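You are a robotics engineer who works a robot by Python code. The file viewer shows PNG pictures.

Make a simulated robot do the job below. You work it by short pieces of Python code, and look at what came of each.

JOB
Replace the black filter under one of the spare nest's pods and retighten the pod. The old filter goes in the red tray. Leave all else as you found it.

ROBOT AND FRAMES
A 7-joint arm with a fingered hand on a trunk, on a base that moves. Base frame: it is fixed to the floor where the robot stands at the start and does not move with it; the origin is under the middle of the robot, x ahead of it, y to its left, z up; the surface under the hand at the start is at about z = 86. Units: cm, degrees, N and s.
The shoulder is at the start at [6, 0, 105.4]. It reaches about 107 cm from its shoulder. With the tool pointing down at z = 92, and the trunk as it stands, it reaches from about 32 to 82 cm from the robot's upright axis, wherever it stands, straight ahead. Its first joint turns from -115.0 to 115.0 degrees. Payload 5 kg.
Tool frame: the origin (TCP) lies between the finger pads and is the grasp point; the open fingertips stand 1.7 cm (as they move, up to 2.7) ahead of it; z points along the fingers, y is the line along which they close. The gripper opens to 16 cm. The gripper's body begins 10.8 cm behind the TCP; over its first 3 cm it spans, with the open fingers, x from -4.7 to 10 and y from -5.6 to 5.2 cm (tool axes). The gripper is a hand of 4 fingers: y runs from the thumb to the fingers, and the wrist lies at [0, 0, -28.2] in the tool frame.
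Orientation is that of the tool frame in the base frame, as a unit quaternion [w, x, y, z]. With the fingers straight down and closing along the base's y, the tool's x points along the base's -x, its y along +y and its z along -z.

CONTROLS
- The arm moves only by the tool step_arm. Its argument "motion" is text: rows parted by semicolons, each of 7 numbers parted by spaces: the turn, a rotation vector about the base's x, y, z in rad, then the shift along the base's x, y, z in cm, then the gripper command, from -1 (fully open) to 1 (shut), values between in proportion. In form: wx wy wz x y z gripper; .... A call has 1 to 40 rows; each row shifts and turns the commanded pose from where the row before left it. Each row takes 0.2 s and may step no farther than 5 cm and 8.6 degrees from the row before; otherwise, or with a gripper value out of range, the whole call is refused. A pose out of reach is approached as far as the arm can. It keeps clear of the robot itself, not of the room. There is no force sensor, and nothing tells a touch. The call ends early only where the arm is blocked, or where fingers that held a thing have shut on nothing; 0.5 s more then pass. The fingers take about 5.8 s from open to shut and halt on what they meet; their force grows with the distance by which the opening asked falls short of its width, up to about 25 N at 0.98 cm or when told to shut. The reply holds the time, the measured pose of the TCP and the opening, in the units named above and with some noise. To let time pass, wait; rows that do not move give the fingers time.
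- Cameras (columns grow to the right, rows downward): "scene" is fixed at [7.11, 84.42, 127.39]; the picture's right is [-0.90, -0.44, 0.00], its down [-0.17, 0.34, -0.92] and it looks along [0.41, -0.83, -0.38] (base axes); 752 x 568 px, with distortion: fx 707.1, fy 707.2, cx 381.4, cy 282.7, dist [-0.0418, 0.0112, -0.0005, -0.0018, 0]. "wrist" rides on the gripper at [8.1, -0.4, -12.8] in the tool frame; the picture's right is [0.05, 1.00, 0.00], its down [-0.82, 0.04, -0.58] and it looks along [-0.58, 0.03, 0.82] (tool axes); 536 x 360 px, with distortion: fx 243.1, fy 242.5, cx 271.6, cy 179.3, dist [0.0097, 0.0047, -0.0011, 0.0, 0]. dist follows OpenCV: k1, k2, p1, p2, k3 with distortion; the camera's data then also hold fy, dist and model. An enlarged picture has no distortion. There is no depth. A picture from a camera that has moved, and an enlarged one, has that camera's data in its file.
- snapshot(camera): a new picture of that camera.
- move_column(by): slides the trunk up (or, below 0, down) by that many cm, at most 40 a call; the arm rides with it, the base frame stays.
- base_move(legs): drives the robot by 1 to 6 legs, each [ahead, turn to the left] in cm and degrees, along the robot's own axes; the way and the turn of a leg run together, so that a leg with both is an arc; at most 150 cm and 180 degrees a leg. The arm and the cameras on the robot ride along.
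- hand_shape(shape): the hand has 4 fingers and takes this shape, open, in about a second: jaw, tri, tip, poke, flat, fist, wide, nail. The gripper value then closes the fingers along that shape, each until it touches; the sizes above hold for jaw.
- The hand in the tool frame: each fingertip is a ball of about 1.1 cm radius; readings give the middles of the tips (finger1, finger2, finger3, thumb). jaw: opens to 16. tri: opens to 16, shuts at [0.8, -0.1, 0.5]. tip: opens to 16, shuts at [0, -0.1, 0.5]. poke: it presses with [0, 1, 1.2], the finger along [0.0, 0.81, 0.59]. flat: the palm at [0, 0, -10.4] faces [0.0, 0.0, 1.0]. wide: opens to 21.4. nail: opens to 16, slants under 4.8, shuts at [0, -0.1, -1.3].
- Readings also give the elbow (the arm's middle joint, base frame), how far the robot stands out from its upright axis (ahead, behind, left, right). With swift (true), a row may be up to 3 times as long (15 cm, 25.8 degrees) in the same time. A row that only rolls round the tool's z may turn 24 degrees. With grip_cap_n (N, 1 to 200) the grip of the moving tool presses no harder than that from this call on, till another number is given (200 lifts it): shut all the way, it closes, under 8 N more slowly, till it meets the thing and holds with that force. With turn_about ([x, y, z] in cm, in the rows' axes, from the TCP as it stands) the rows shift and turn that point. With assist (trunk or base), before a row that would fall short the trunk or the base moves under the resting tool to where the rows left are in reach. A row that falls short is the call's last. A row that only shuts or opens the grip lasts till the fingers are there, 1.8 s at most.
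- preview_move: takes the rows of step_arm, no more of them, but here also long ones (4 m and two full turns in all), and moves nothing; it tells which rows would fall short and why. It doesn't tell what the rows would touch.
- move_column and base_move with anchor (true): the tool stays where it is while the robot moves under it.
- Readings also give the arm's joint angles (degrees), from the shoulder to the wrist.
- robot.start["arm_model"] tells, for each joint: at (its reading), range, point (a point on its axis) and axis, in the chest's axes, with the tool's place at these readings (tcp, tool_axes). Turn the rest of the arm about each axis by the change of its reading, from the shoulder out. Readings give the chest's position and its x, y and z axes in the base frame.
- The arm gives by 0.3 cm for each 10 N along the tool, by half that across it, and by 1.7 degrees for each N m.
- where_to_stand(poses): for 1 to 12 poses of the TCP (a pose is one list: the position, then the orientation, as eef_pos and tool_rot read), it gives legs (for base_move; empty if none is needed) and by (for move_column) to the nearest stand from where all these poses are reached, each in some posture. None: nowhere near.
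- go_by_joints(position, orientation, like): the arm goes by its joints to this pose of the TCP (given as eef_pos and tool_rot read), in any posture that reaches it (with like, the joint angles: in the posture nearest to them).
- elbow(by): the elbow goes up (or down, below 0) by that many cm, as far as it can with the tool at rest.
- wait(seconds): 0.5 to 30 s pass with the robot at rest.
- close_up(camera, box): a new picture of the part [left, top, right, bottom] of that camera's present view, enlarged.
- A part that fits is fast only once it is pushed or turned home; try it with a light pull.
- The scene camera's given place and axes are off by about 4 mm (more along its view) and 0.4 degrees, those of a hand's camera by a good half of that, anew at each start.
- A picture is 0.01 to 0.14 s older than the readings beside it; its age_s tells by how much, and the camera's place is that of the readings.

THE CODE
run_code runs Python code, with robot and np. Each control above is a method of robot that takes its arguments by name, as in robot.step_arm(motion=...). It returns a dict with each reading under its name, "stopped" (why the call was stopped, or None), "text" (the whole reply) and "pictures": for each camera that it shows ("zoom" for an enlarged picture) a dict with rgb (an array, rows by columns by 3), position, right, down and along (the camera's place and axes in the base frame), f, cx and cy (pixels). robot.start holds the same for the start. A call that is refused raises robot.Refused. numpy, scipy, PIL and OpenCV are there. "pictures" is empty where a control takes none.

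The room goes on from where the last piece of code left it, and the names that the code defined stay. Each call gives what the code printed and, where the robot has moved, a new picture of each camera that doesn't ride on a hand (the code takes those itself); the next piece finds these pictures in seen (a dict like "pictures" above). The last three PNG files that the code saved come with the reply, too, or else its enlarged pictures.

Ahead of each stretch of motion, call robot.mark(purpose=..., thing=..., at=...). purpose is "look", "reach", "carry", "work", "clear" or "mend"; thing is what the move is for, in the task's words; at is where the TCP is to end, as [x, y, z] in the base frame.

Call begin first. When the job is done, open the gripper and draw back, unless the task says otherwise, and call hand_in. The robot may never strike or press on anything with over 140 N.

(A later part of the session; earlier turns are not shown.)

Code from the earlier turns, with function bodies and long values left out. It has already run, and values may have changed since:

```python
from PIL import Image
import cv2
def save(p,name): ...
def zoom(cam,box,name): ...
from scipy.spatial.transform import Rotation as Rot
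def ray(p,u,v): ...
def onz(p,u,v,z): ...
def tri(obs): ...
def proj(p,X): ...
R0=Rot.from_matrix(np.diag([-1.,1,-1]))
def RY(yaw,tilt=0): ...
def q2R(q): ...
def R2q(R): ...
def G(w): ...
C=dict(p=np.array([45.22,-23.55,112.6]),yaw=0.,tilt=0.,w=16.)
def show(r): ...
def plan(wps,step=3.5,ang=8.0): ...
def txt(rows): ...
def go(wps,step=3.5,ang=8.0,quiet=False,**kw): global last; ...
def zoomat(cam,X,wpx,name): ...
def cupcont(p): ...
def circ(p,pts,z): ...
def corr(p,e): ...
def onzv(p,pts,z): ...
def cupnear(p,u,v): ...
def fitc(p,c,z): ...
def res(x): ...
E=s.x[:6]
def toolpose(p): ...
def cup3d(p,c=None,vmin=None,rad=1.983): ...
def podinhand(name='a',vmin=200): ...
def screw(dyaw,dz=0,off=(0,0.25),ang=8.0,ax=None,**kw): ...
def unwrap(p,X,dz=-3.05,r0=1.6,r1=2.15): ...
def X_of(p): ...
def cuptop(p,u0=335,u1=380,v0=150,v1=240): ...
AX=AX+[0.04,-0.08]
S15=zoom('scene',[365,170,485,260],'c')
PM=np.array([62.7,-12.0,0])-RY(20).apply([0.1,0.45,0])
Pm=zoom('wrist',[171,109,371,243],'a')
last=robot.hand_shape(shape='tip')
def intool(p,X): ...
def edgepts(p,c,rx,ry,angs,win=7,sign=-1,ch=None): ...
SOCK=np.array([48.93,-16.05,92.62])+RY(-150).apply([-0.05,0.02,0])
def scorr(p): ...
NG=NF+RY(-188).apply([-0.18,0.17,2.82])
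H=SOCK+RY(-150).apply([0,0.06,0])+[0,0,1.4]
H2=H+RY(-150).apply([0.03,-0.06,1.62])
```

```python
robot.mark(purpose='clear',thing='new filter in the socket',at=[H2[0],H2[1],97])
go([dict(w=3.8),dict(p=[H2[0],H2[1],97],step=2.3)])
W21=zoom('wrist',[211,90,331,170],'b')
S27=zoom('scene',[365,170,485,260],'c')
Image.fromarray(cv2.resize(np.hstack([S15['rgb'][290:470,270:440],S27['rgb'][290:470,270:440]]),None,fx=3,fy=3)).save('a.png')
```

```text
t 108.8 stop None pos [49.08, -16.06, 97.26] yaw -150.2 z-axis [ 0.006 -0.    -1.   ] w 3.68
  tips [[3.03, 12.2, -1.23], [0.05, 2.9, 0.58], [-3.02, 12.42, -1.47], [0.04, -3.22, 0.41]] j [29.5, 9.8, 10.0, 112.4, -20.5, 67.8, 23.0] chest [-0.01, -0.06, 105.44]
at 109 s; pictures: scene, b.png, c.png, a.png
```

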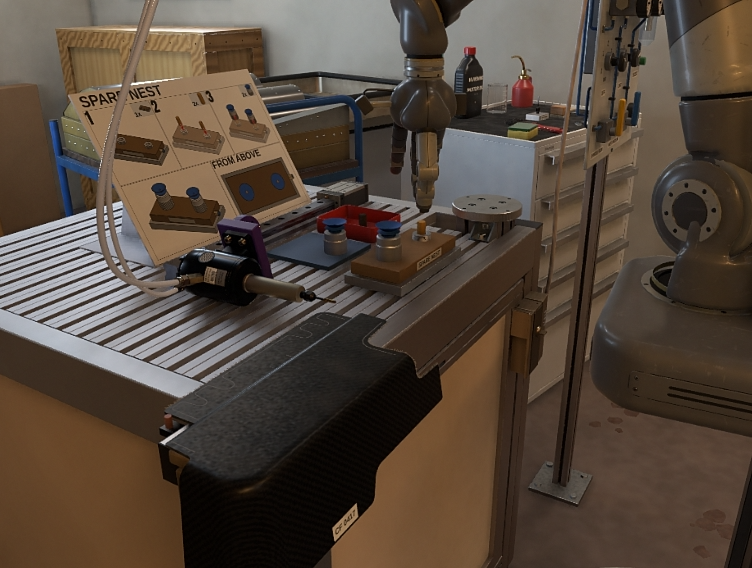

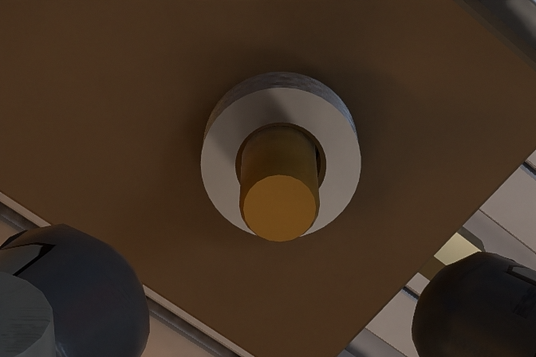

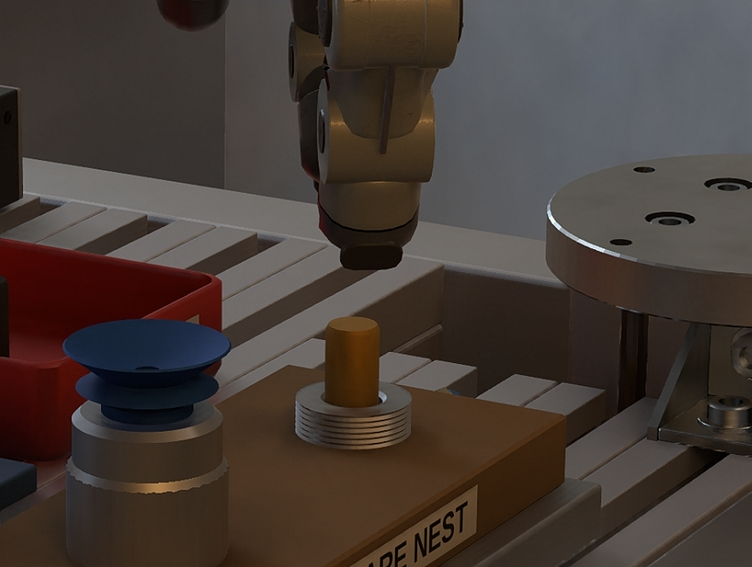

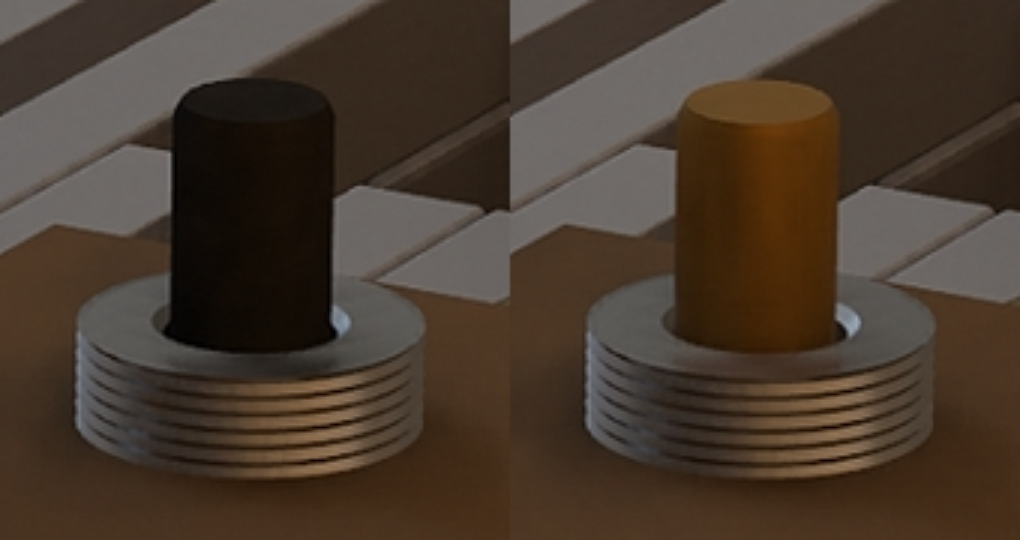

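```python
cm=edgepts(Pm,(303.5,224),101,79,range(-30,210,5),ch=[0,0,1],win=6)
Xm=cup3d(Pm,cm);om=intool(Pm,Xm);print(Xm,om)
PG=np.array([PM[0],PM[1],88.95])+RY(20).apply([om[0]-0.05,om[1]-0.1,0])
robot.mark(purpose='reach',thing='pod on the blue mat',at=list(PG))
last=robot.hand_shape(shape='jaw');C['w']=16
go([dict(p=[54,-15,98.5],yaw=-100,w=6,ang=8.5),dict(p=[PG[0]-0.7,PG[1],97.5],yaw=-5,ang=8.5),dict(p=[PG[0],PG[1],94.6],yaw=20,ang=8.5)])
W22=zoom('wrist',[201,100,341,194],'b')
```

```text
[ 62.67774771 -12.004324    92.19741423] [ 0.12792292  0.42967961 -3.01270453]
t 114.3 stop None pos [62.8, -12.0, 94.79] yaw 19.9 z-axis [-0.004  0.001 -1.   ] w 6.04
  tips [[3.06, 4.13, 0.64], [-0.03, 4.03, 0.64], [-3.03, 4.13, 0.64], [0.0, -4.35, 0.44]] j [38.7, 32.5, 37.4, 89.8, -42.8, 76.9, -128.1] chest [0.06, -0.06, 105.26]
at 114 s; pictures: scene, b.png
```

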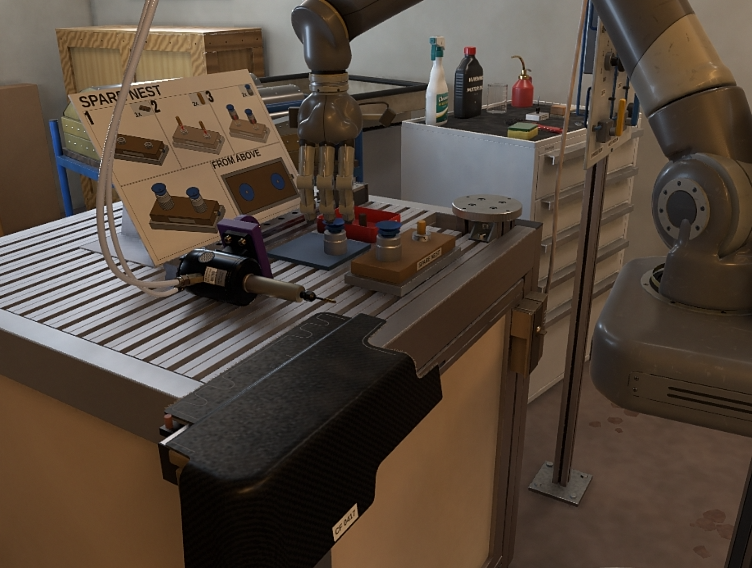

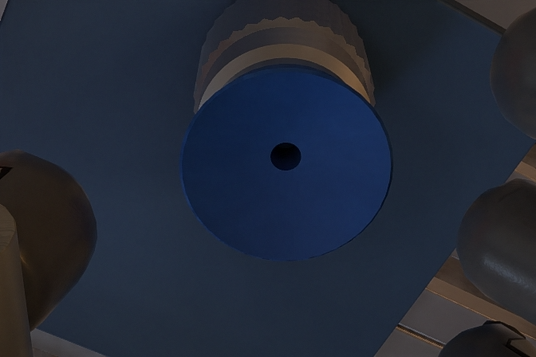

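```python
c=edgepts(W22,(287,164),106,97,range(-30,210,5),ch=[0,0,1],win=6);print(intool(W22,cup3d(W22,c)))
def pod2(name):
    p=zoom('wrist',[171,109,371,243],name)
    im=cv2.GaussianBlur(p['rgb'],(0,0),3).astype(float)[180:250,255:345,2]
    v,u=np.unravel_index(np.argmin(cv2.GaussianBlur(im,(0,0),4)),im.shape)
    c=edgepts(p,(u+255+1.5,v+180+13),102,80,range(-20,200,4),ch=[-1,0,1],win=9)
    X=cup3d(p,c);print('cup',X.round(2),'in tool',intool(p,X).round(2));p['X']=X;return p
go([dict(p=PG+[0,0,1.2],step=2.3),dict(p=PG-[0,0,0.15],step=0.7)])
Q0=pod2('a')
go([dict(w=0,n=2)],grip_cap_n=12)
Q1=pod2('b')
```

```text
[0.13869775 0.06656312 2.69100773]
t 115.5 stop None pos [62.87, -11.83, 89.09] yaw 19.6 z-axis [-0.004 -0.001 -1.   ] w 6.04
  tips [[3.06, 4.13, 0.64], [-0.03, 4.03, 0.64], [-3.03, 4.13, 0.64], [0.0, -4.35, 0.44]] j [37.6, 36.2, 35.9, 93.1, -42.9, 69.1, -122.9] chest [0.06, -0.04, 105.26]
cup [ 62.55 -12.07  92.12] in tool [ 0.26 -0.16 -3.05]
t 118.6 stop None pos [62.88, -11.87, 89.14] yaw 19.6 z-axis [-0.002 -0.002 -1.   ] w 2.09
  tips [[2.97, 0.36, 0.41], [-0.03, 2.88, 0.72], [-3.04, 0.41, 0.4], [0.0, -2.69, 0.42]] j [37.6, 36.1, 35.9, 93.1, -42.9, 69.1, -122.9] chest [0.06, -0.05, 105.26]
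cup [ 62.38 -11.62  92.22] in tool [ 0.26  0.36 -3.1 ]
at 119 s; pictures: scene, a.png, b.png
```

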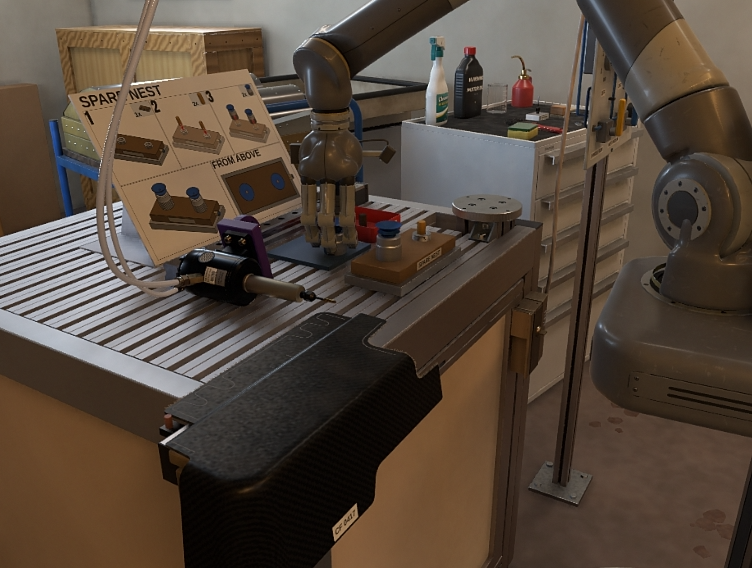

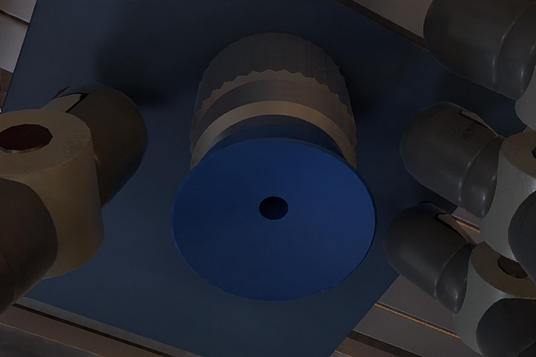

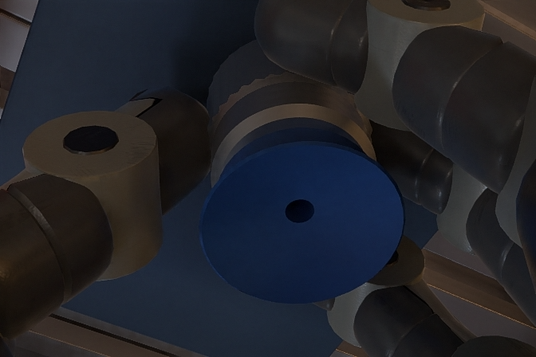

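```python
def RY(yaw,tilt=0,roll=0): return Rot.from_euler('z',yaw,degrees=True)*R0*Rot.from_euler('y',tilt,degrees=True)*Rot.from_euler('x',roll,degrees=True)
C['roll']=0.
def plan(wps,step=3.5,ang=8.0):
    rows=[];c=dict(C)
    for wp in wps:
        t=dict(c);t.update({k:v for k,v in wp.items() if k in c});t['p']=np.array(t['p'],float)
        st=wp.get('step',step);an=wp.get('ang',ang)
        e0=np.array([c[k] for k in('yaw','tilt','roll')],float);e1=np.array([t[k] for k in('yaw','tilt','roll')],float)
        n=int(max(wp.get('n',1),np.ceil(np.linalg.norm(t['p']-c['p'])/st-1e-9),np.ceil(np.linalg.norm(e1-e0)/an-1e-9)))
        for i in range(n):
            Ra=RY(*(e0+(e1-e0)*i/n));Rb=RY(*(e0+(e1-e0)*(i+1)/n))
            rows.append(list((Rb*Ra.inv()).as_rotvec())+list((t['p']-c['p'])/n)+[G(t['w'])])
        c=t
    return rows,c
# pod's downward axis in the tool frame
ax=np.array([0,-np.sin(np.radians(2.9)),np.cos(np.radians(2.9))])
print(RY(45,0,-2.9).apply(ax))
BOT=np.array([0.24,0.1,2.15])
T=np.r_[AX,94.2]-RY(45,0,-2.9).apply(BOT);print(T)
wps=[dict(p=C['p']+[0,0,1.5],step=0.8),dict(p=C['p']+[-0.5,0,5]),dict(p=[58,-13.5,96.5],yaw=32,roll=-1.5),dict(p=T+[1,0.3,0.3],yaw=44,roll=-2.9),dict(p=T,yaw=45)]
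print(robot.preview_move(motion=txt(plan(wps)[0]))['text'])
robot.mark(purpose='carry',thing='pod, back onto its socket',at=[T[0],T[1],92.4])
go(wps)
Q2=zoom('wrist',[171,109,371,243],'b')
S28=zoom('scene',[365,170,485,260],'c')
```

```text
[ 8.04796227e-19  6.14298392e-18 -1.00000000e+00]
[ 49.28724116 -16.07782991  96.34218732]
every row is in reach
fingertips at the last pose, as now bent (base frame): [[47.0, -17.8, 96.2], [47.3, -13.9, 96.0], [51.2, -13.5, 96.2], [51.3, -17.8, 96.1]]
t 121.3 stop None pos [49.47, -16.08, 96.45] yaw 44.7 z-axis [-0.039  0.038 -0.999] w 2.09
  tips [[2.97, 0.36, 0.41], [-0.03, 2.88, 0.72], [-2.95, 0.28, 0.43], [0.0, -2.69, 0.42]] j [61.3, 17.4, 46.8, 109.7, -32.7, 72.5, -164.0] chest [0.07, 0.01, 105.28]
at 121 s; pictures: scene, b.png, c.png
```

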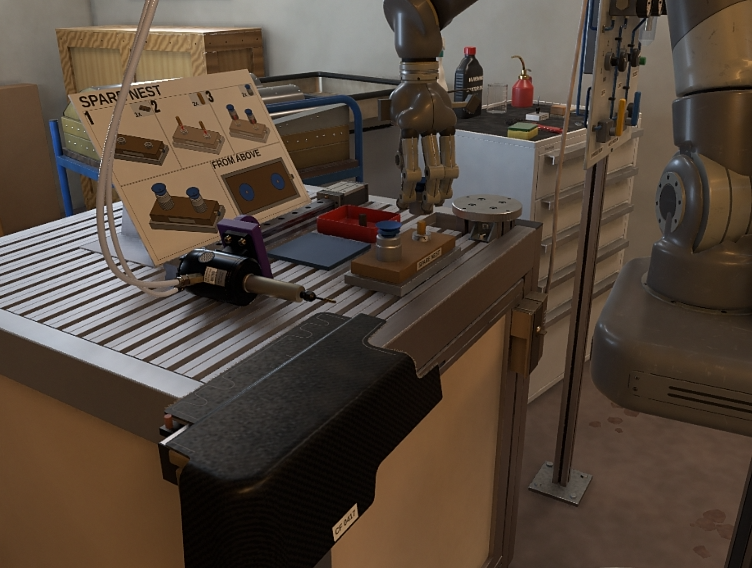

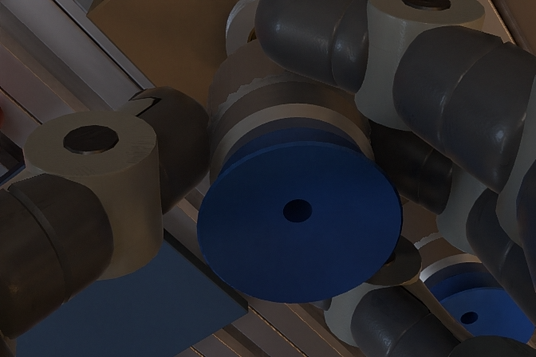

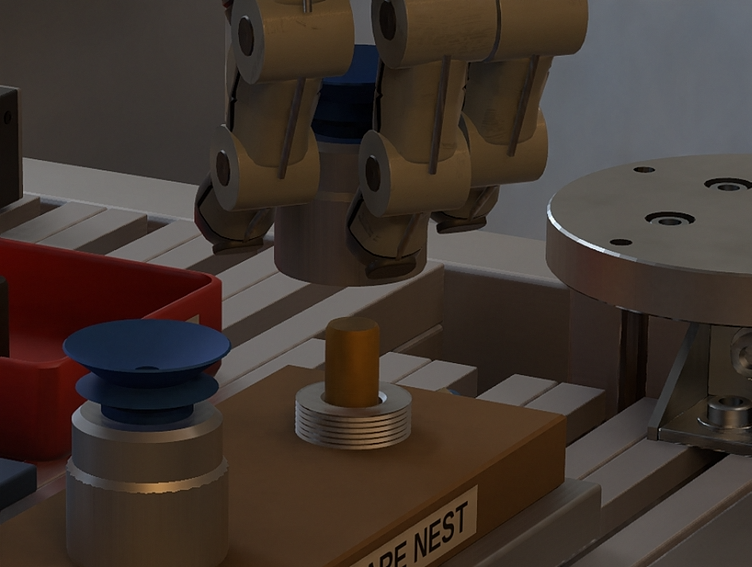

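```python
q=corr(Q2,E);t,R=toolpose(Q2)
Pb=t+R.apply([0.25,0.1,2.17]);print('pod bottom',Pb)
def ring(c,r,Rm=None,n=90):
    a=np.linspace(0,2*np.pi,n);P=np.c_[r*np.cos(a),r*np.sin(a),0*a]
    return np.array(c)+(P if Rm is None else Rm.apply(P))
def overlay(p,q,rings,name,k=2,gain=2):
    im=cv2.resize(np.clip(p['rgb']*float(gain),0,255).astype(np.uint8),None,fx=k,fy=k,interpolation=cv2.INTER_CUBIC)
    for P,col in rings:
        for u,v in proj(q,P): cv2.circle(im,(int(round((u+.5)*k-.5)),int(round((v+.5)*k-.5))),1,col,-1)
    Image.fromarray(im).save(name)
rs=[(ring([Pb[0],Pb[1],90.85],1.51),(0,255,0)),(ring(Pb+[0,0,0.1],1.92),(255,0,0)),(ring(Pb+[0,0,2.15],1.92),(255,255,0)),(ring(Pb+[0,0,5.27],1.983),(0,255,255))]
overlay(Q2,q,rs,'a.png')
print(proj(q,rs[0][0])[:,0].min())
g=Q2['rgb'].astype(float).mean(2);print(g[34:42,218:234].mean(0).round())
```

```text
pod bottom [ 49.00832958 -15.97880887  94.39660746]
223.09167019100968
[36. 36. 36. 35. 35. 35. 31. 44. 73. 57. 58. 58. 59. 58. 58. 57.]
at 121 s; pictures: a.png
```

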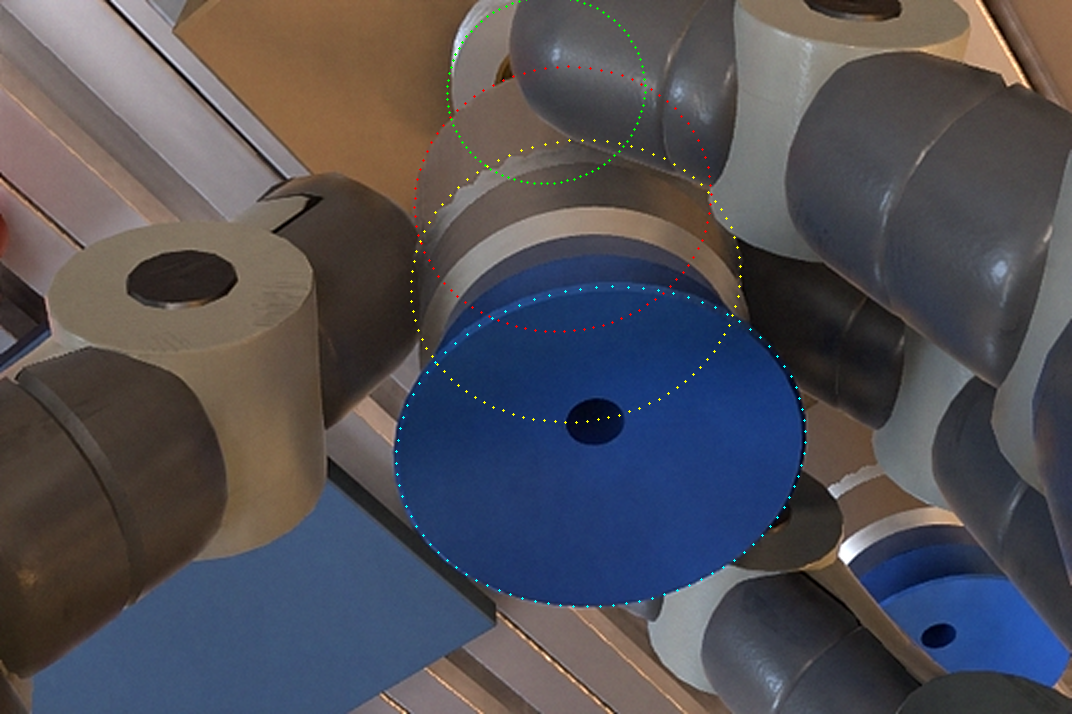

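```python
T2=T+RY(45).apply([0.16,0.06,0])
go([dict(p=T2-[0,0,1.0]),dict(p=T2-[0,0,3.35],step=0.8)])
Q3=zoom('wrist',[171,109,371,243],'b')
S29=zoom('scene',[365,170,485,260],'c')
t,R=toolpose(Q3);print(t+R.apply([0.25,0.1,2.17]))
```

```text
t 122.4 stop None pos [49.28, -16.05, 93.25] yaw 44.7 z-axis [-0.042  0.039 -0.998] w 2.09
  tips [[2.97, 0.36, 0.41], [-0.03, 2.88, 0.72], [-2.95, 0.28, 0.43], [0.0, -2.69, 0.42]] j [60.1, 20.0, 45.5, 111.9, -33.5, 67.6, -160.7] chest [0.08, 0.0, 105.28]
[ 48.95118724 -16.17640479  91.20838085]
at 122 s; pictures: scene, b.png, c.png
```

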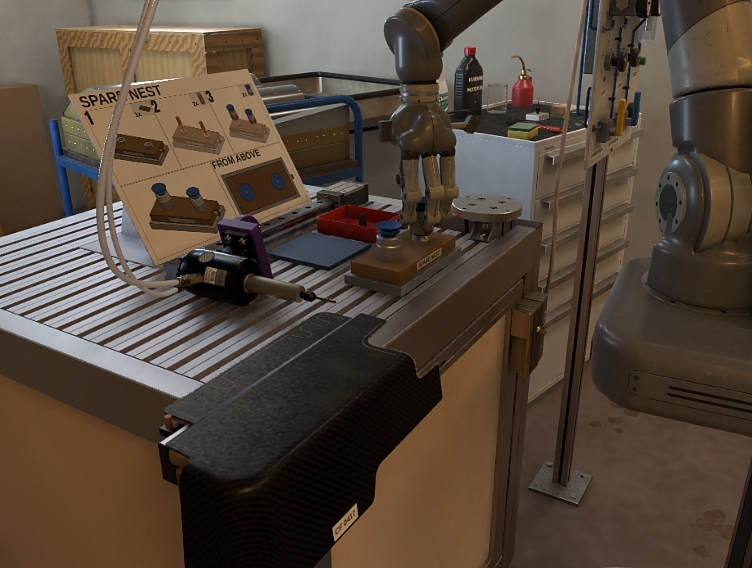

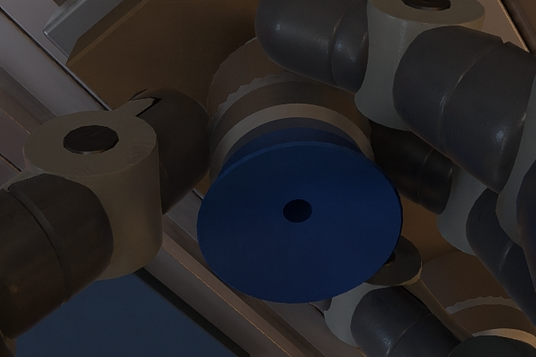

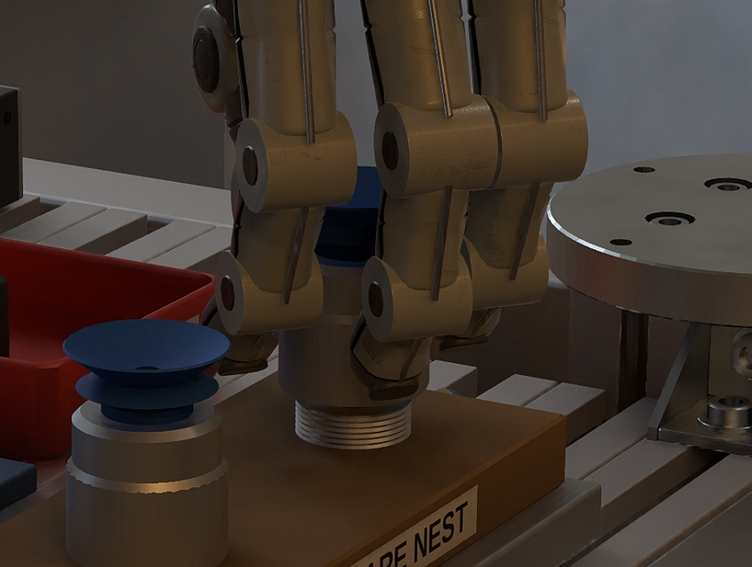

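```python
go([dict(p=T2-[0,0,4.4],step=0.25)])
Q4=zoom('wrist',[171,109,371,243],'b')
S30=zoom('scene',[365,170,485,260],'c')
print(cuptop(S29,360,374),cuptop(S30,360,374))
```

```text
t 123.7 stop None pos [49.22, -16.07, 92.55] yaw 44.7 z-axis [-0.037  0.037 -0.999] w 2.01
  tips [[3.0, 0.45, 0.48], [0.06, 2.86, 0.53], [-2.95, 0.28, 0.43], [0.0, -2.69, 0.42]] j [59.6, 20.6, 45.1, 112.6, -33.7, 65.9, -159.4] chest [0.03, 0.0, 105.3]
(np.int64(166), array([ 2.,  3.,  7., 16., 25., 28.])) (np.int64(196), array([ 0.,  0.,  2.,  9., 18., 26.]))
at 124 s; pictures: scene, b.png, c.png
```

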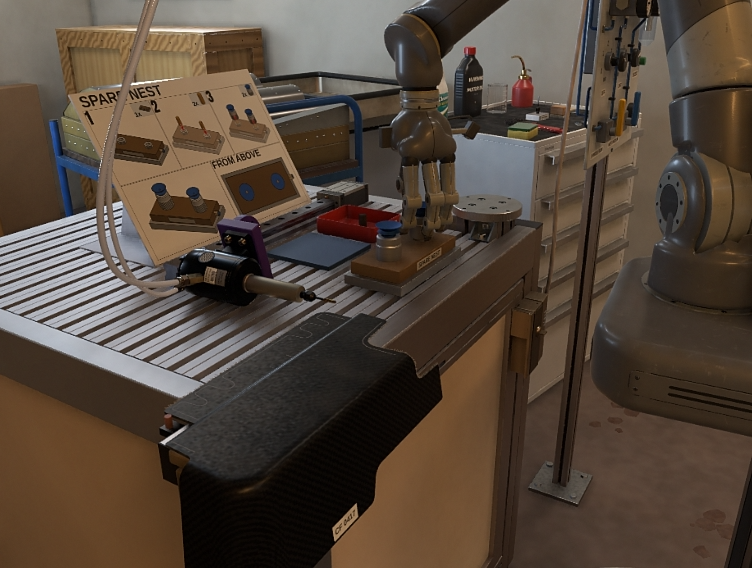

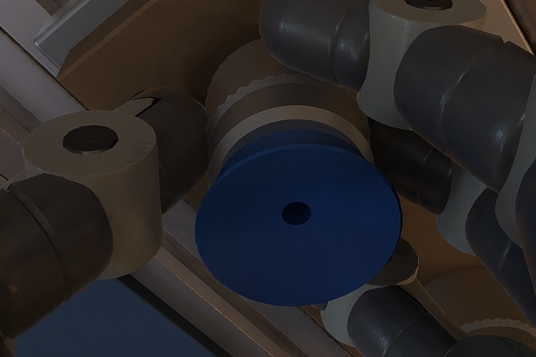

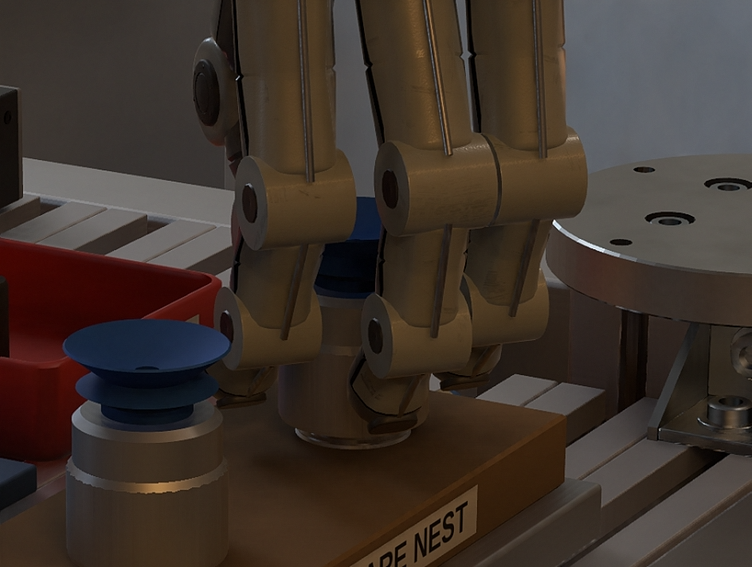

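```python
def screw2(dyaw,dz,off,ang=8.0,**kw):
    n=int(np.ceil(abs(dyaw)/ang));y0=C['yaw'];w=[]
    piv=C['p']+RY(y0,C['tilt'],C['roll']).apply(off)
    for i in range(1,n+1):
        y=y0+dyaw*i/n
        w.append(dict(p=piv+[0,0,dz*i/n]-RY(y,C['tilt'],C['roll']).apply(off),yaw=y,ang=30))
    print('axis',piv.round(2))
    return go(w,**kw)
robot.mark(purpose='work',thing='screw the pod on',at=[48.9,-16.1,91.9])
screw2(-125,-0.05,BOT);TIN=125
Q5=zoom('wrist',[171,109,371,243],'b')
S31=zoom('scene',[365,170,485,260],'c')
print(cuptop(S31,360,374),cuptop(S31))
```

```text
axis [ 48.81 -16.17  89.8 ]
t 127.4 stop None pos [48.79, -16.22, 92.53] yaw -80.0 z-axis [ 0.048  0.007 -0.999] w 1.9
  tips [[3.01, 0.24, 0.42], [0.06, 2.86, 0.53], [-2.95, 0.28, 0.43], [0.0, -2.69, 0.42]] j [42.5, 12.6, 23.1, 117.9, -19.8, 56.1, -41.8] chest [0.05, 0.02, 105.29]
(np.int64(198), array([ 0.,  1.,  4., 12., 22., 29.])) (np.int64(198), array([ 0.,  1.,  4., 11., 20., 27.]))
at 127 s; pictures: scene, b.png, c.png
```

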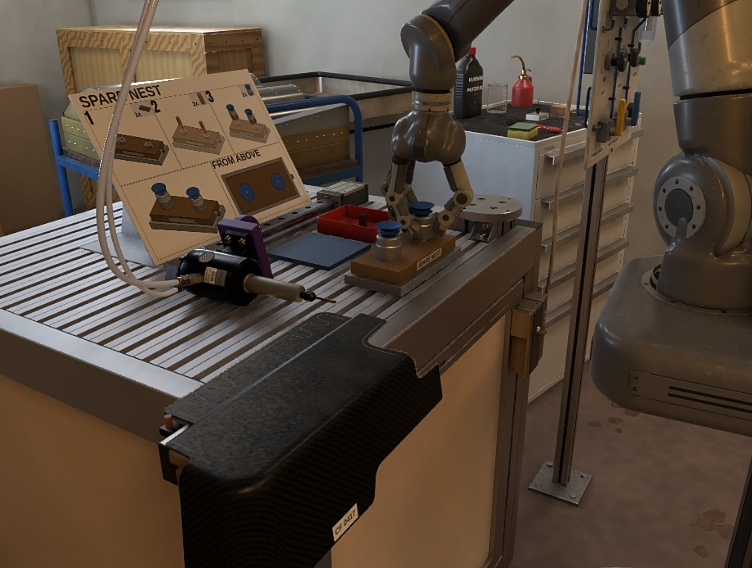

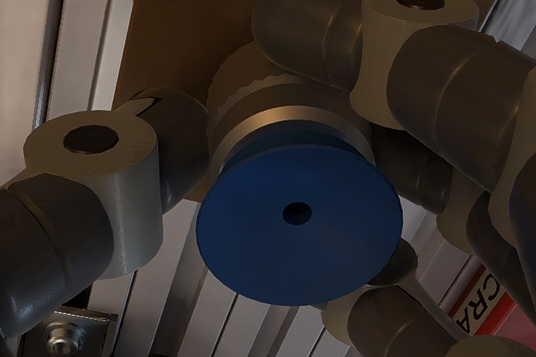

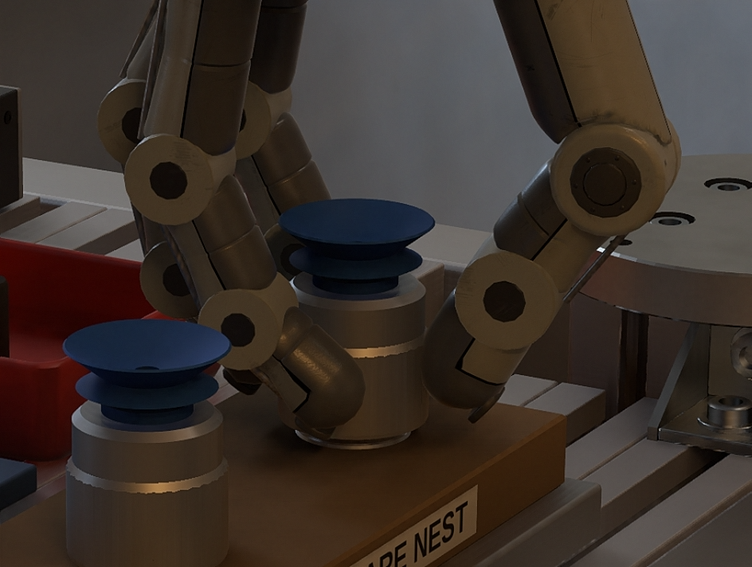

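```python
screw2(-212,0.0,BOT);TIN+=212
AX2=np.array([48.85,-16.14])
go([dict(w=5.8),dict(p=np.r_[AX2,92.0],roll=0,yaw=C['yaw']+7),dict(yaw=50,ang=23.5)])
Q6=pod2('b')
S32=zoom('scene',[365,170,485,260],'c')
print(TIN,cuptop(S32,360,374),196+TIN/360*5.5)
```

```text
axis [ 48.81 -16.17  89.75]
t 133.3 stop None pos [49.16, -16.04, 92.26] yaw 67.8 z-axis [-0.039  0.015 -0.999] w 1.8
  tips [[2.95, 0.36, 0.54], [0.06, 2.78, 0.53], [-2.95, 0.28, 0.43], [0.01, -2.67, 0.39]] j [16.9, 15.2, -3.8, 113.1, -15.8, 63.4, 163.5] chest [0.05, 0.01, 105.27]
t 138.2 stop None pos [48.98, -16.07, 92.32] yaw 50.1 z-axis [-0.004 -0.002 -1.   ] w 5.79
  tips [[3.0, 3.94, 0.65], [0.02, 3.9, 0.68], [-3.03, 3.86, 0.55], [0.01, -4.18, 0.47]] j [61.5, 18.4, 46.9, 115.6, -33.4, 61.9, -162.5] chest [0.06, 0.02, 105.26]
cup [ 48.89 -16.25  95.59] in tool [ 0.1  -0.09 -3.16]
337 (np.int64(150), array([], dtype=float64)) 201.1486111111111
at 138 s; pictures: scene, b.png, c.png
```

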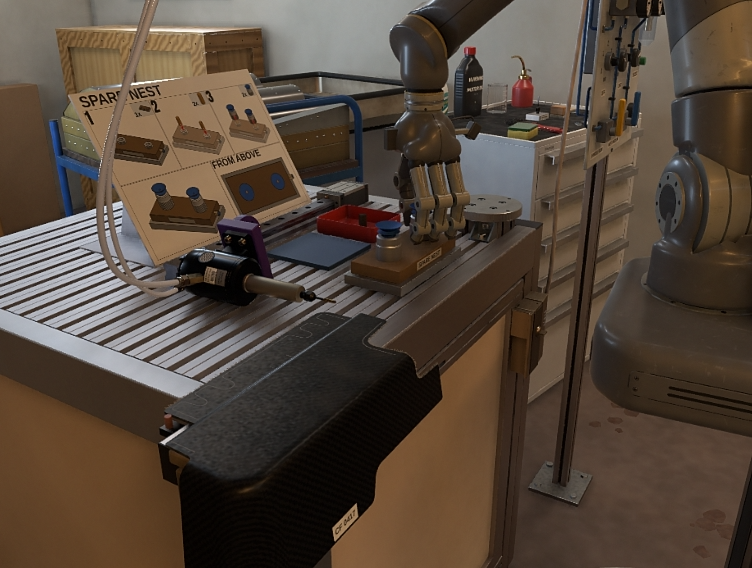

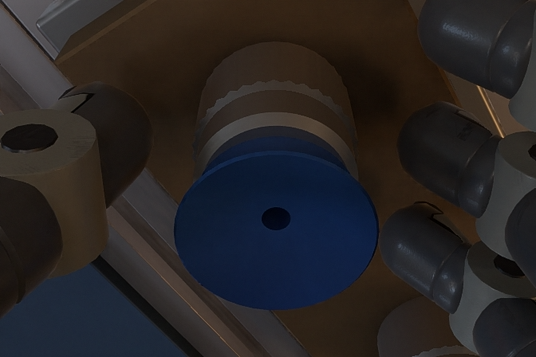

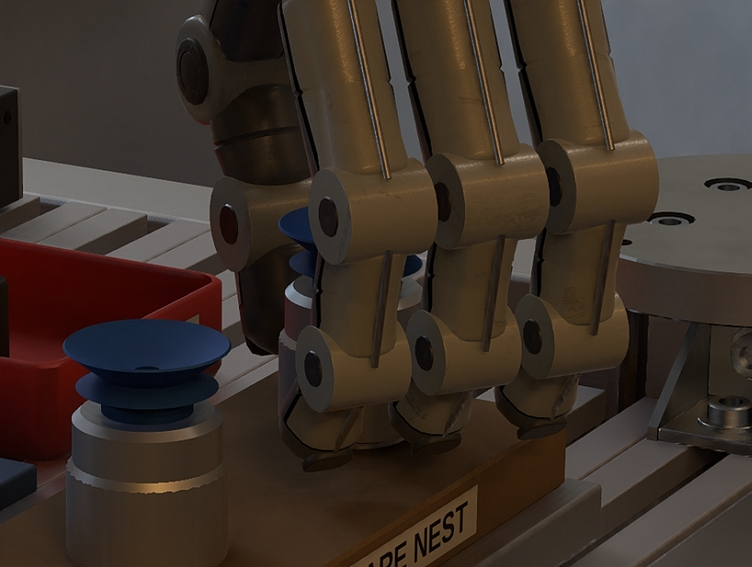

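```python
robot.mark(purpose='work',thing='screw the pod on',at=[48.85,-16.14,91.85])
go([dict(w=0,n=1)])
screw(-130,-0.08,off=(0.1,0.1),ax=AX2);TIN+=130
S33=zoom('scene',[365,170,485,260],'a');print(TIN,cuptop(S33),196+TIN/360*5.5)
screw(-210,-0.09,off=(0.1,0.1),ax=AX2);TIN+=210
go([dict(w=5.8),dict(p=np.r_[AX2,91.9]),dict(yaw=50,ang=23.5),dict(w=0,n=1)])
screw(-130,-0.05,off=(0.1,0.1),ax=AX2);TIN+=130
Q7=pod2('b')
S34=zoom('scene',[365,170,485,260],'c');print(TIN,cuptop(S34),196+TIN/360*5.5)
```

```text
t 140.9 stop None pos [49.06, -16.09, 92.19] yaw 49.6 z-axis [-0.001  0.002 -1.   ] w 2.15
  tips [[2.96, 0.44, 0.39], [-0.03, 2.88, 0.56], [-3.06, 0.47, 0.42], [0.0, -2.92, 0.48]] j [61.3, 18.5, 46.7, 115.5, -33.5, 61.8, -162.0] chest [0.09, -0.01, 105.26]
t 144.7 stop None pos [48.87, -16.12, 92.2] yaw -80.3 z-axis [-0.004  0.001 -1.   ] w 1.97
  tips [[3.01, 0.19, 0.41], [-0.05, 2.98, 0.72], [-3.01, 0.38, 0.38], [-0.02, -2.82, 0.34]] j [41.2, 14.5, 23.1, 115.7, -23.3, 60.1, -40.1] chest [0.07, 0.02, 105.26]
467 (np.int64(203), array([ 0.,  0.,  2.,  8., 18., 27.])) 203.13472222222222
t 150.4 stop None pos [49.07, -15.99, 92.16] yaw 69.6 z-axis [-0.    -0.003 -1.   ] w 1.74
  tips [[2.99, 0.08, 0.43], [-0.05, 2.98, 0.72], [-3.08, 0.22, 0.37], [-0.02, -2.82, 0.34]] j [16.3, 13.7, -4.4, 115.4, -14.8, 59.6, 163.0] chest [0.09, -0.01, 105.28]
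t 159.0 stop None pos [49.05, -15.97, 92.33] yaw 49.8 z-axis [-0.002 -0.001 -1.   ] w 2.13
  tips [[3.01, 0.33, 0.45], [-0.04, 2.88, 0.54], [-3.05, 0.18, 0.43], [-0.02, -2.95, 0.3]] j [60.4, 18.1, 45.8, 115.6, -33.0, 61.6, -162.4] chest [0.09, -0.1, 105.35]
t 162.8 stop None pos [48.94, -15.99, 92.29] yaw -80.2 z-axis [-0.003  0.003 -1.   ] w 1.73
  tips [[2.97, -0.09, 0.42], [0.02, 2.91, 0.66], [-3.03, -0.22, 0.42], [0.01, -2.83, 0.46]] j [43.0, 14.6, 25.1, 115.6, -23.9, 60.4, -39.8] chest [0.06, -0.06, 105.35]
cup [ 48.82 -16.06  95.38] in tool [ 0.18  0.09 -3.01]
807 (np.int64(209), array([-1.,  0.,  5., 14., 24., 29.])) 208.32916666666668
at 163 s; pictures: scene, a.png, b.png, c.png
```

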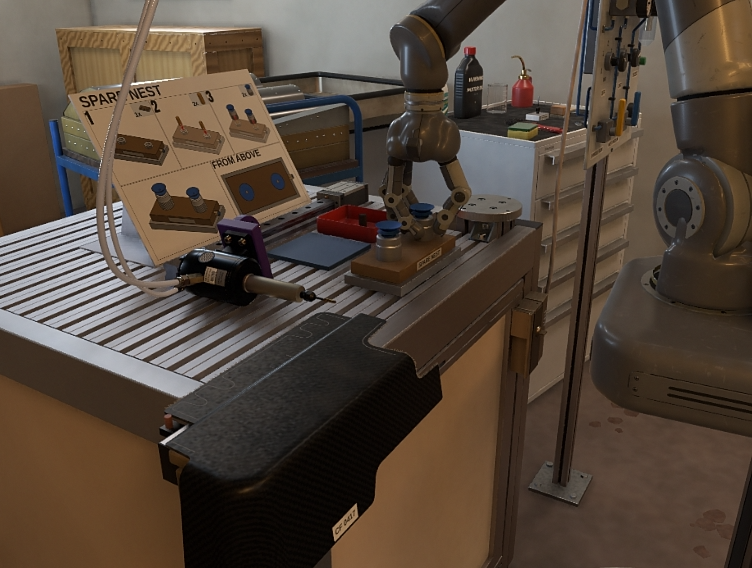

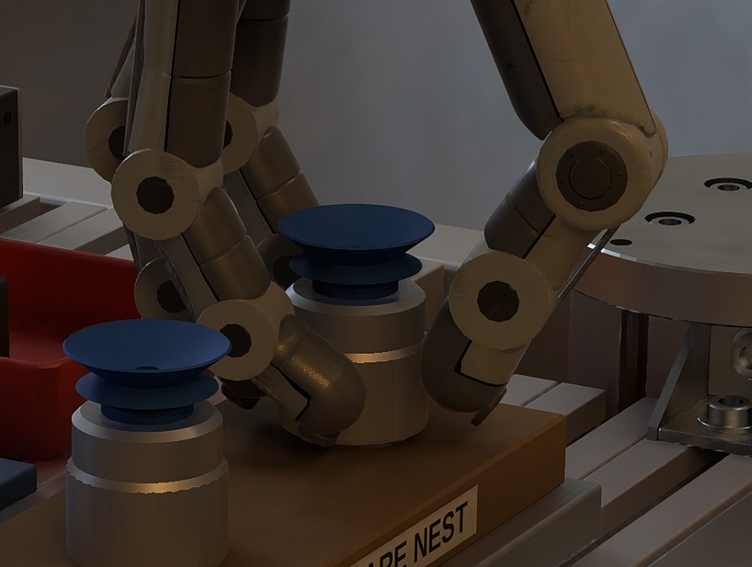

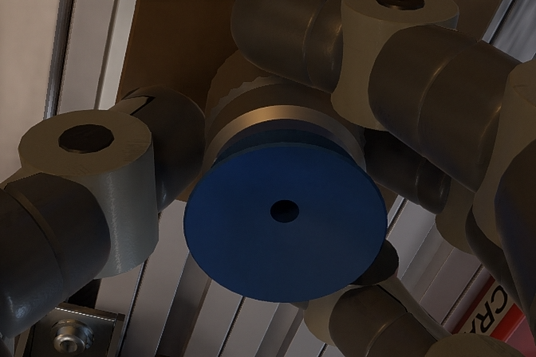

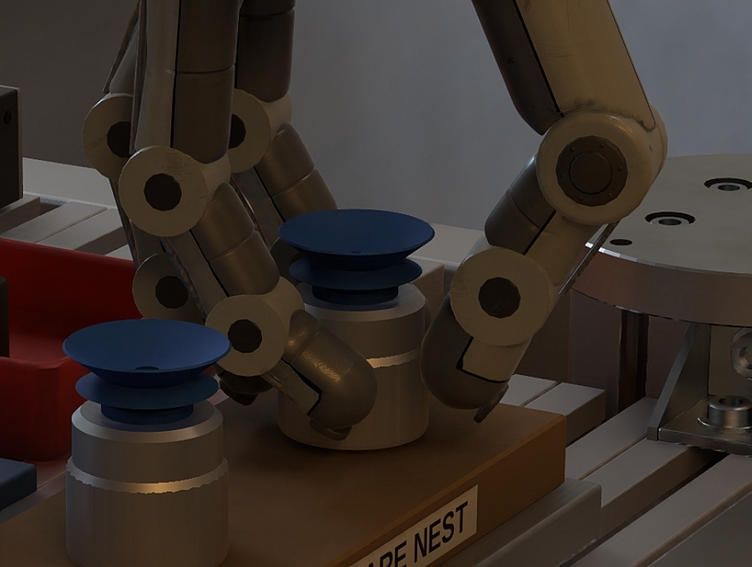

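```python
screw(-210,-0.09,off=(0.1,0.1),ax=AX2);TIN+=210
robot.mark(purpose='work',thing='tighten the pod',at=[48.85,-16.14,91.8])
go([dict(w=5.8),dict(p=np.r_[AX2,91.8]),dict(yaw=-140,ang=23.5)])
Q8=pod2('a')
go([dict(w=0,n=1)],grip_cap_n=200)
Q9=pod2('b')
screw(-45,-0.02,off=(0.12,0.2),ax=AX2);TIN+=45
Q10=pod2('b')
S35=zoom('scene',[365,170,485,260],'c');print(TIN,cuptop(S35),196+TIN/360*5.5)
def strips(ps): Image.fromarray(np.clip(np.vstack([unwrap(p,p['X']) for p in ps])*3.0,0,255).astype(np.uint8)).save('a.png')
strips([Q8,Q9,Q10])
```

```text
t 169.3 stop None pos [49.16, -16.03, 92.35] yaw 69.6 z-axis [ 0.003 -0.    -1.   ] w 1.58
  tips [[2.97, -0.09, 0.42], [0.02, 2.91, 0.66], [-3.04, -0.31, 0.44], [0.01, -2.83, 0.46]] j [15.9, 13.5, -5.0, 115.4, -14.5, 59.7, 162.7] chest [0.08, -0.11, 105.34]
t 173.3 stop None pos [49.05, -15.95, 92.37] yaw -140.3 z-axis [ 0.003 -0.003 -1.   ] w 5.76
  tips [[3.02, 4.04, 0.64], [0.03, 3.96, 0.73], [-3.03, 3.96, 0.63], [0.04, -4.17, 0.43]] j [33.3, 13.6, 14.4, 115.7, -20.4, 59.7, 17.8] chest [0.07, -0.08, 105.35]
cup [ 48.92 -15.72  95.3 ] in tool [ 0.19 -0.   -2.88]
t 176.2 stop None pos [48.91, -15.8, 92.22] yaw -140.3 z-axis [ 0.003 -0.003 -1.   ] w 1.75
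  tips [[3.01, -0.1, 0.16], [0.02, 3.08, 0.68], [-3.05, -0.67, 0.09], [0.01, -2.6, 0.35]] j [33.2, 13.4, 14.5, 116.1, -20.3, 59.5, 18.0] chest [-0.06, 0.09, 105.41]
cup [ 49.06 -15.83  95.31] in tool [ 0.15  0.32 -2.94]
t 177.8 stop None pos [48.93, -15.62, 92.19] yaw 175.2 z-axis [ 0. -0. -1.] w 1.71
  tips [[2.99, -0.19, 0.06], [0.02, 3.08, 0.68], [-3.03, -0.78, 0.12], [-0.01, -2.51, 0.26]] j [29.6, 13.4, 10.9, 115.8, -19.5, 59.8, 62.0] chest [-0.01, 0.07, 105.39]
cup [ 49.02 -16.01  95.2 ] in tool [ 0.19  0.39 -2.95]
1062 (np.int64(213), array([-2., -2.,  2., 13., 22., 27.])) 212.225
at 178 s; pictures: scene, b.png, c.png, a.png
```

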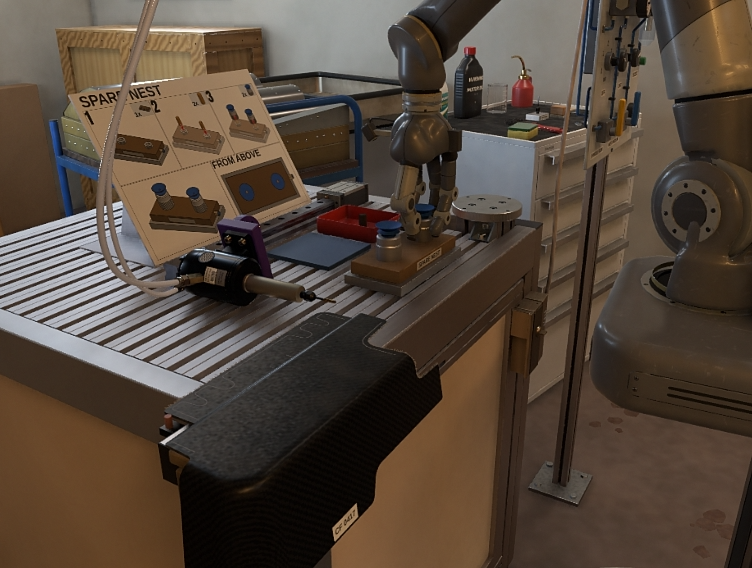

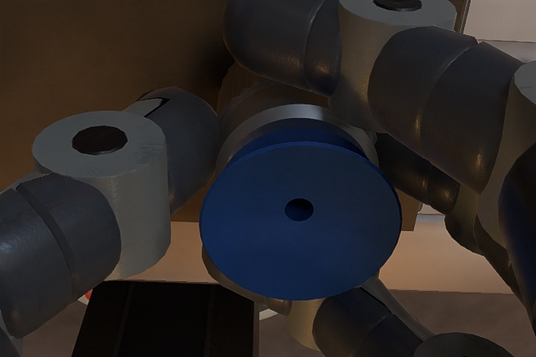

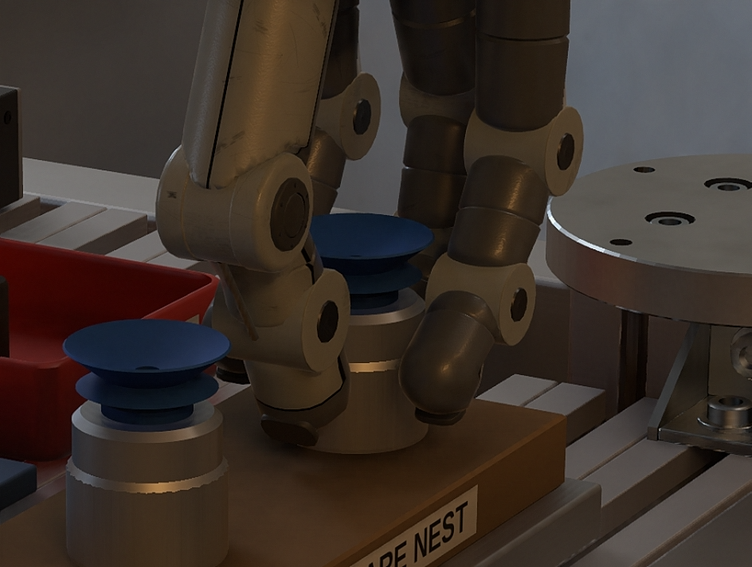

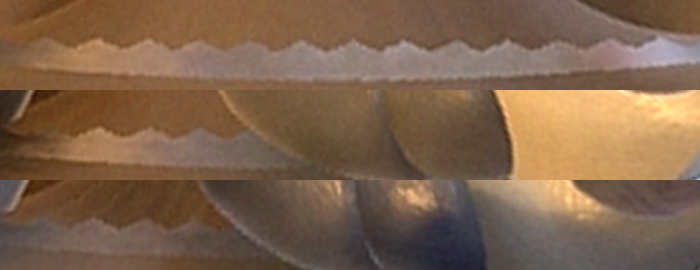

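```python
screw(-24,0,off=(0.15,0.3),ax=AX2,ang=6);TIN+=24
Q11=pod2('b');S36=zoom('scene',[365,170,485,260],'c');print(TIN,cuptop(S36))
screw(-14,0,off=(0.15,0.3),ax=AX2,ang=5);TIN+=14
Q12=pod2('b');S37=zoom('scene',[365,170,485,260],'c');print(TIN,cuptop(S37))
strips([Q9,Q10,Q11,Q12])
```

```text
t 178.9 stop None pos [49.08, -15.54, 92.23] yaw 151.4 z-axis [-0.003 -0.003 -1.   ] w 1.44
  tips [[2.95, -0.39, 0.02], [0.02, 3.08, 0.68], [-3.01, -0.79, 0.07], [0.04, -2.39, 0.38]] j [26.1, 13.4, 7.2, 115.7, -18.5, 59.8, 85.1] chest [-0.02, 0.09, 105.38]
cup [ 48.97 -16.05  95.23] in tool [ 0.35  0.47 -2.94]
1086 (np.int64(214), array([-22., -14.,   3.,  19.,  28.,  30.]))
t 179.7 stop None pos [49.18, -15.5, 92.19] yaw 137.4 z-axis [-0.002  0.001 -1.   ] w 1.4
  tips [[3.03, -0.53, 0.09], [0.02, 3.08, 0.68], [-3.01, -0.79, 0.07], [0.01, -2.44, 0.29]] j [24.3, 13.5, 5.1, 115.5, -17.7, 59.9, 98.0] chest [-0.01, 0.11, 105.38]
cup [ 49.03 -16.    95.23] in tool [ 0.37  0.46 -2.94]
1100 (np.int64(214), array([-13.,  -7.,   7.,  22.,  30.,  32.]))
at 180 s; pictures: scene, b.png, c.png, a.png
```

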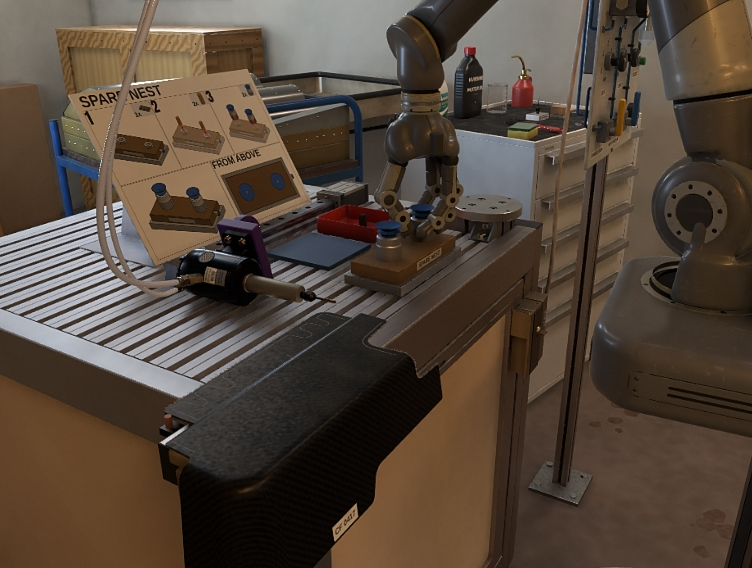

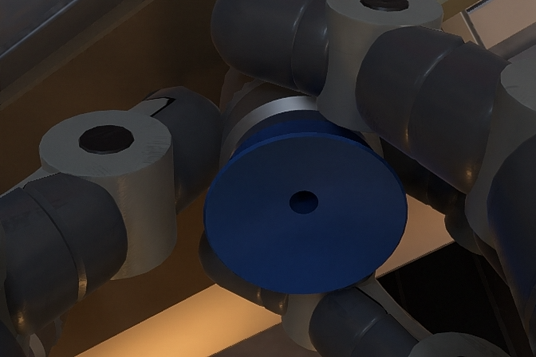

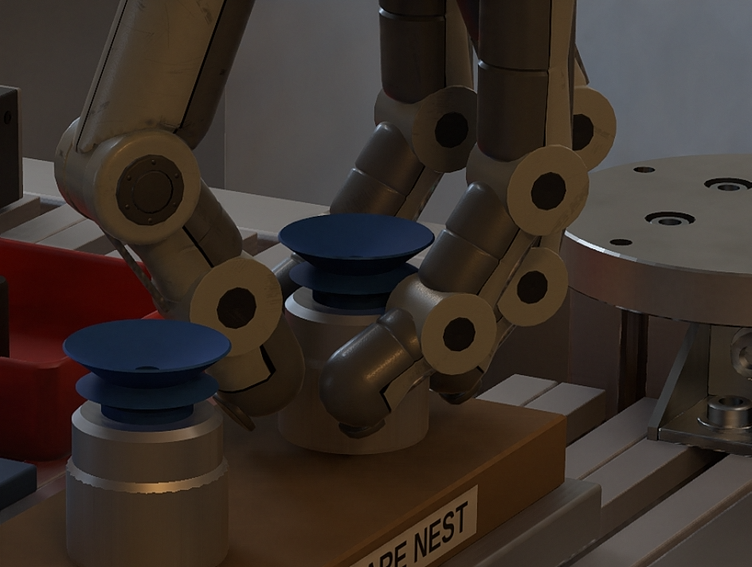

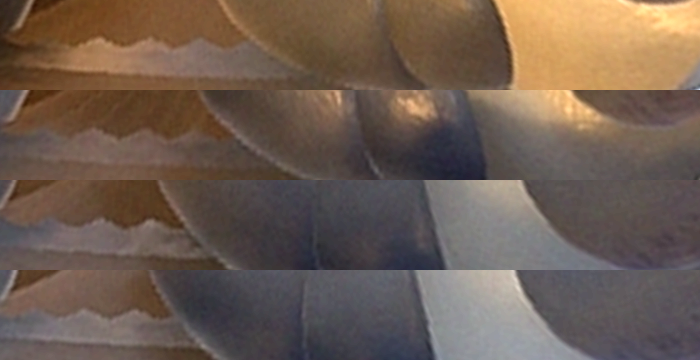

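```python
screw(-7,0,off=(0.2,0.3),ax=AX2,ang=3.5);TIN+=7
Q13=pod2('b');S38=zoom('scene',[365,170,485,260],'c');print(TIN,cuptop(S38))
strips([Q11,Q12,Q13])
```

```text
t 180.4 stop None pos [49.22, -15.53, 92.2] yaw 131.1 z-axis [ 0.003  0.001 -1.   ] w 1.39
  tips [[3.01, -0.6, 0.05], [0.02, 3.08, 0.68], [-3.01, -0.79, 0.07], [0.02, -2.26, 0.28]] j [23.5, 13.3, 4.1, 115.6, -17.0, 59.5, 104.1] chest [-0.02, 0.09, 105.38]
cup [ 48.99 -16.15  95.26] in tool [ 0.4   0.42 -2.93]
1107 (np.int64(213), array([-9., -9., -4.,  8., 22., 30.]))
at 180 s; pictures: scene, b.png, c.png, a.png
```

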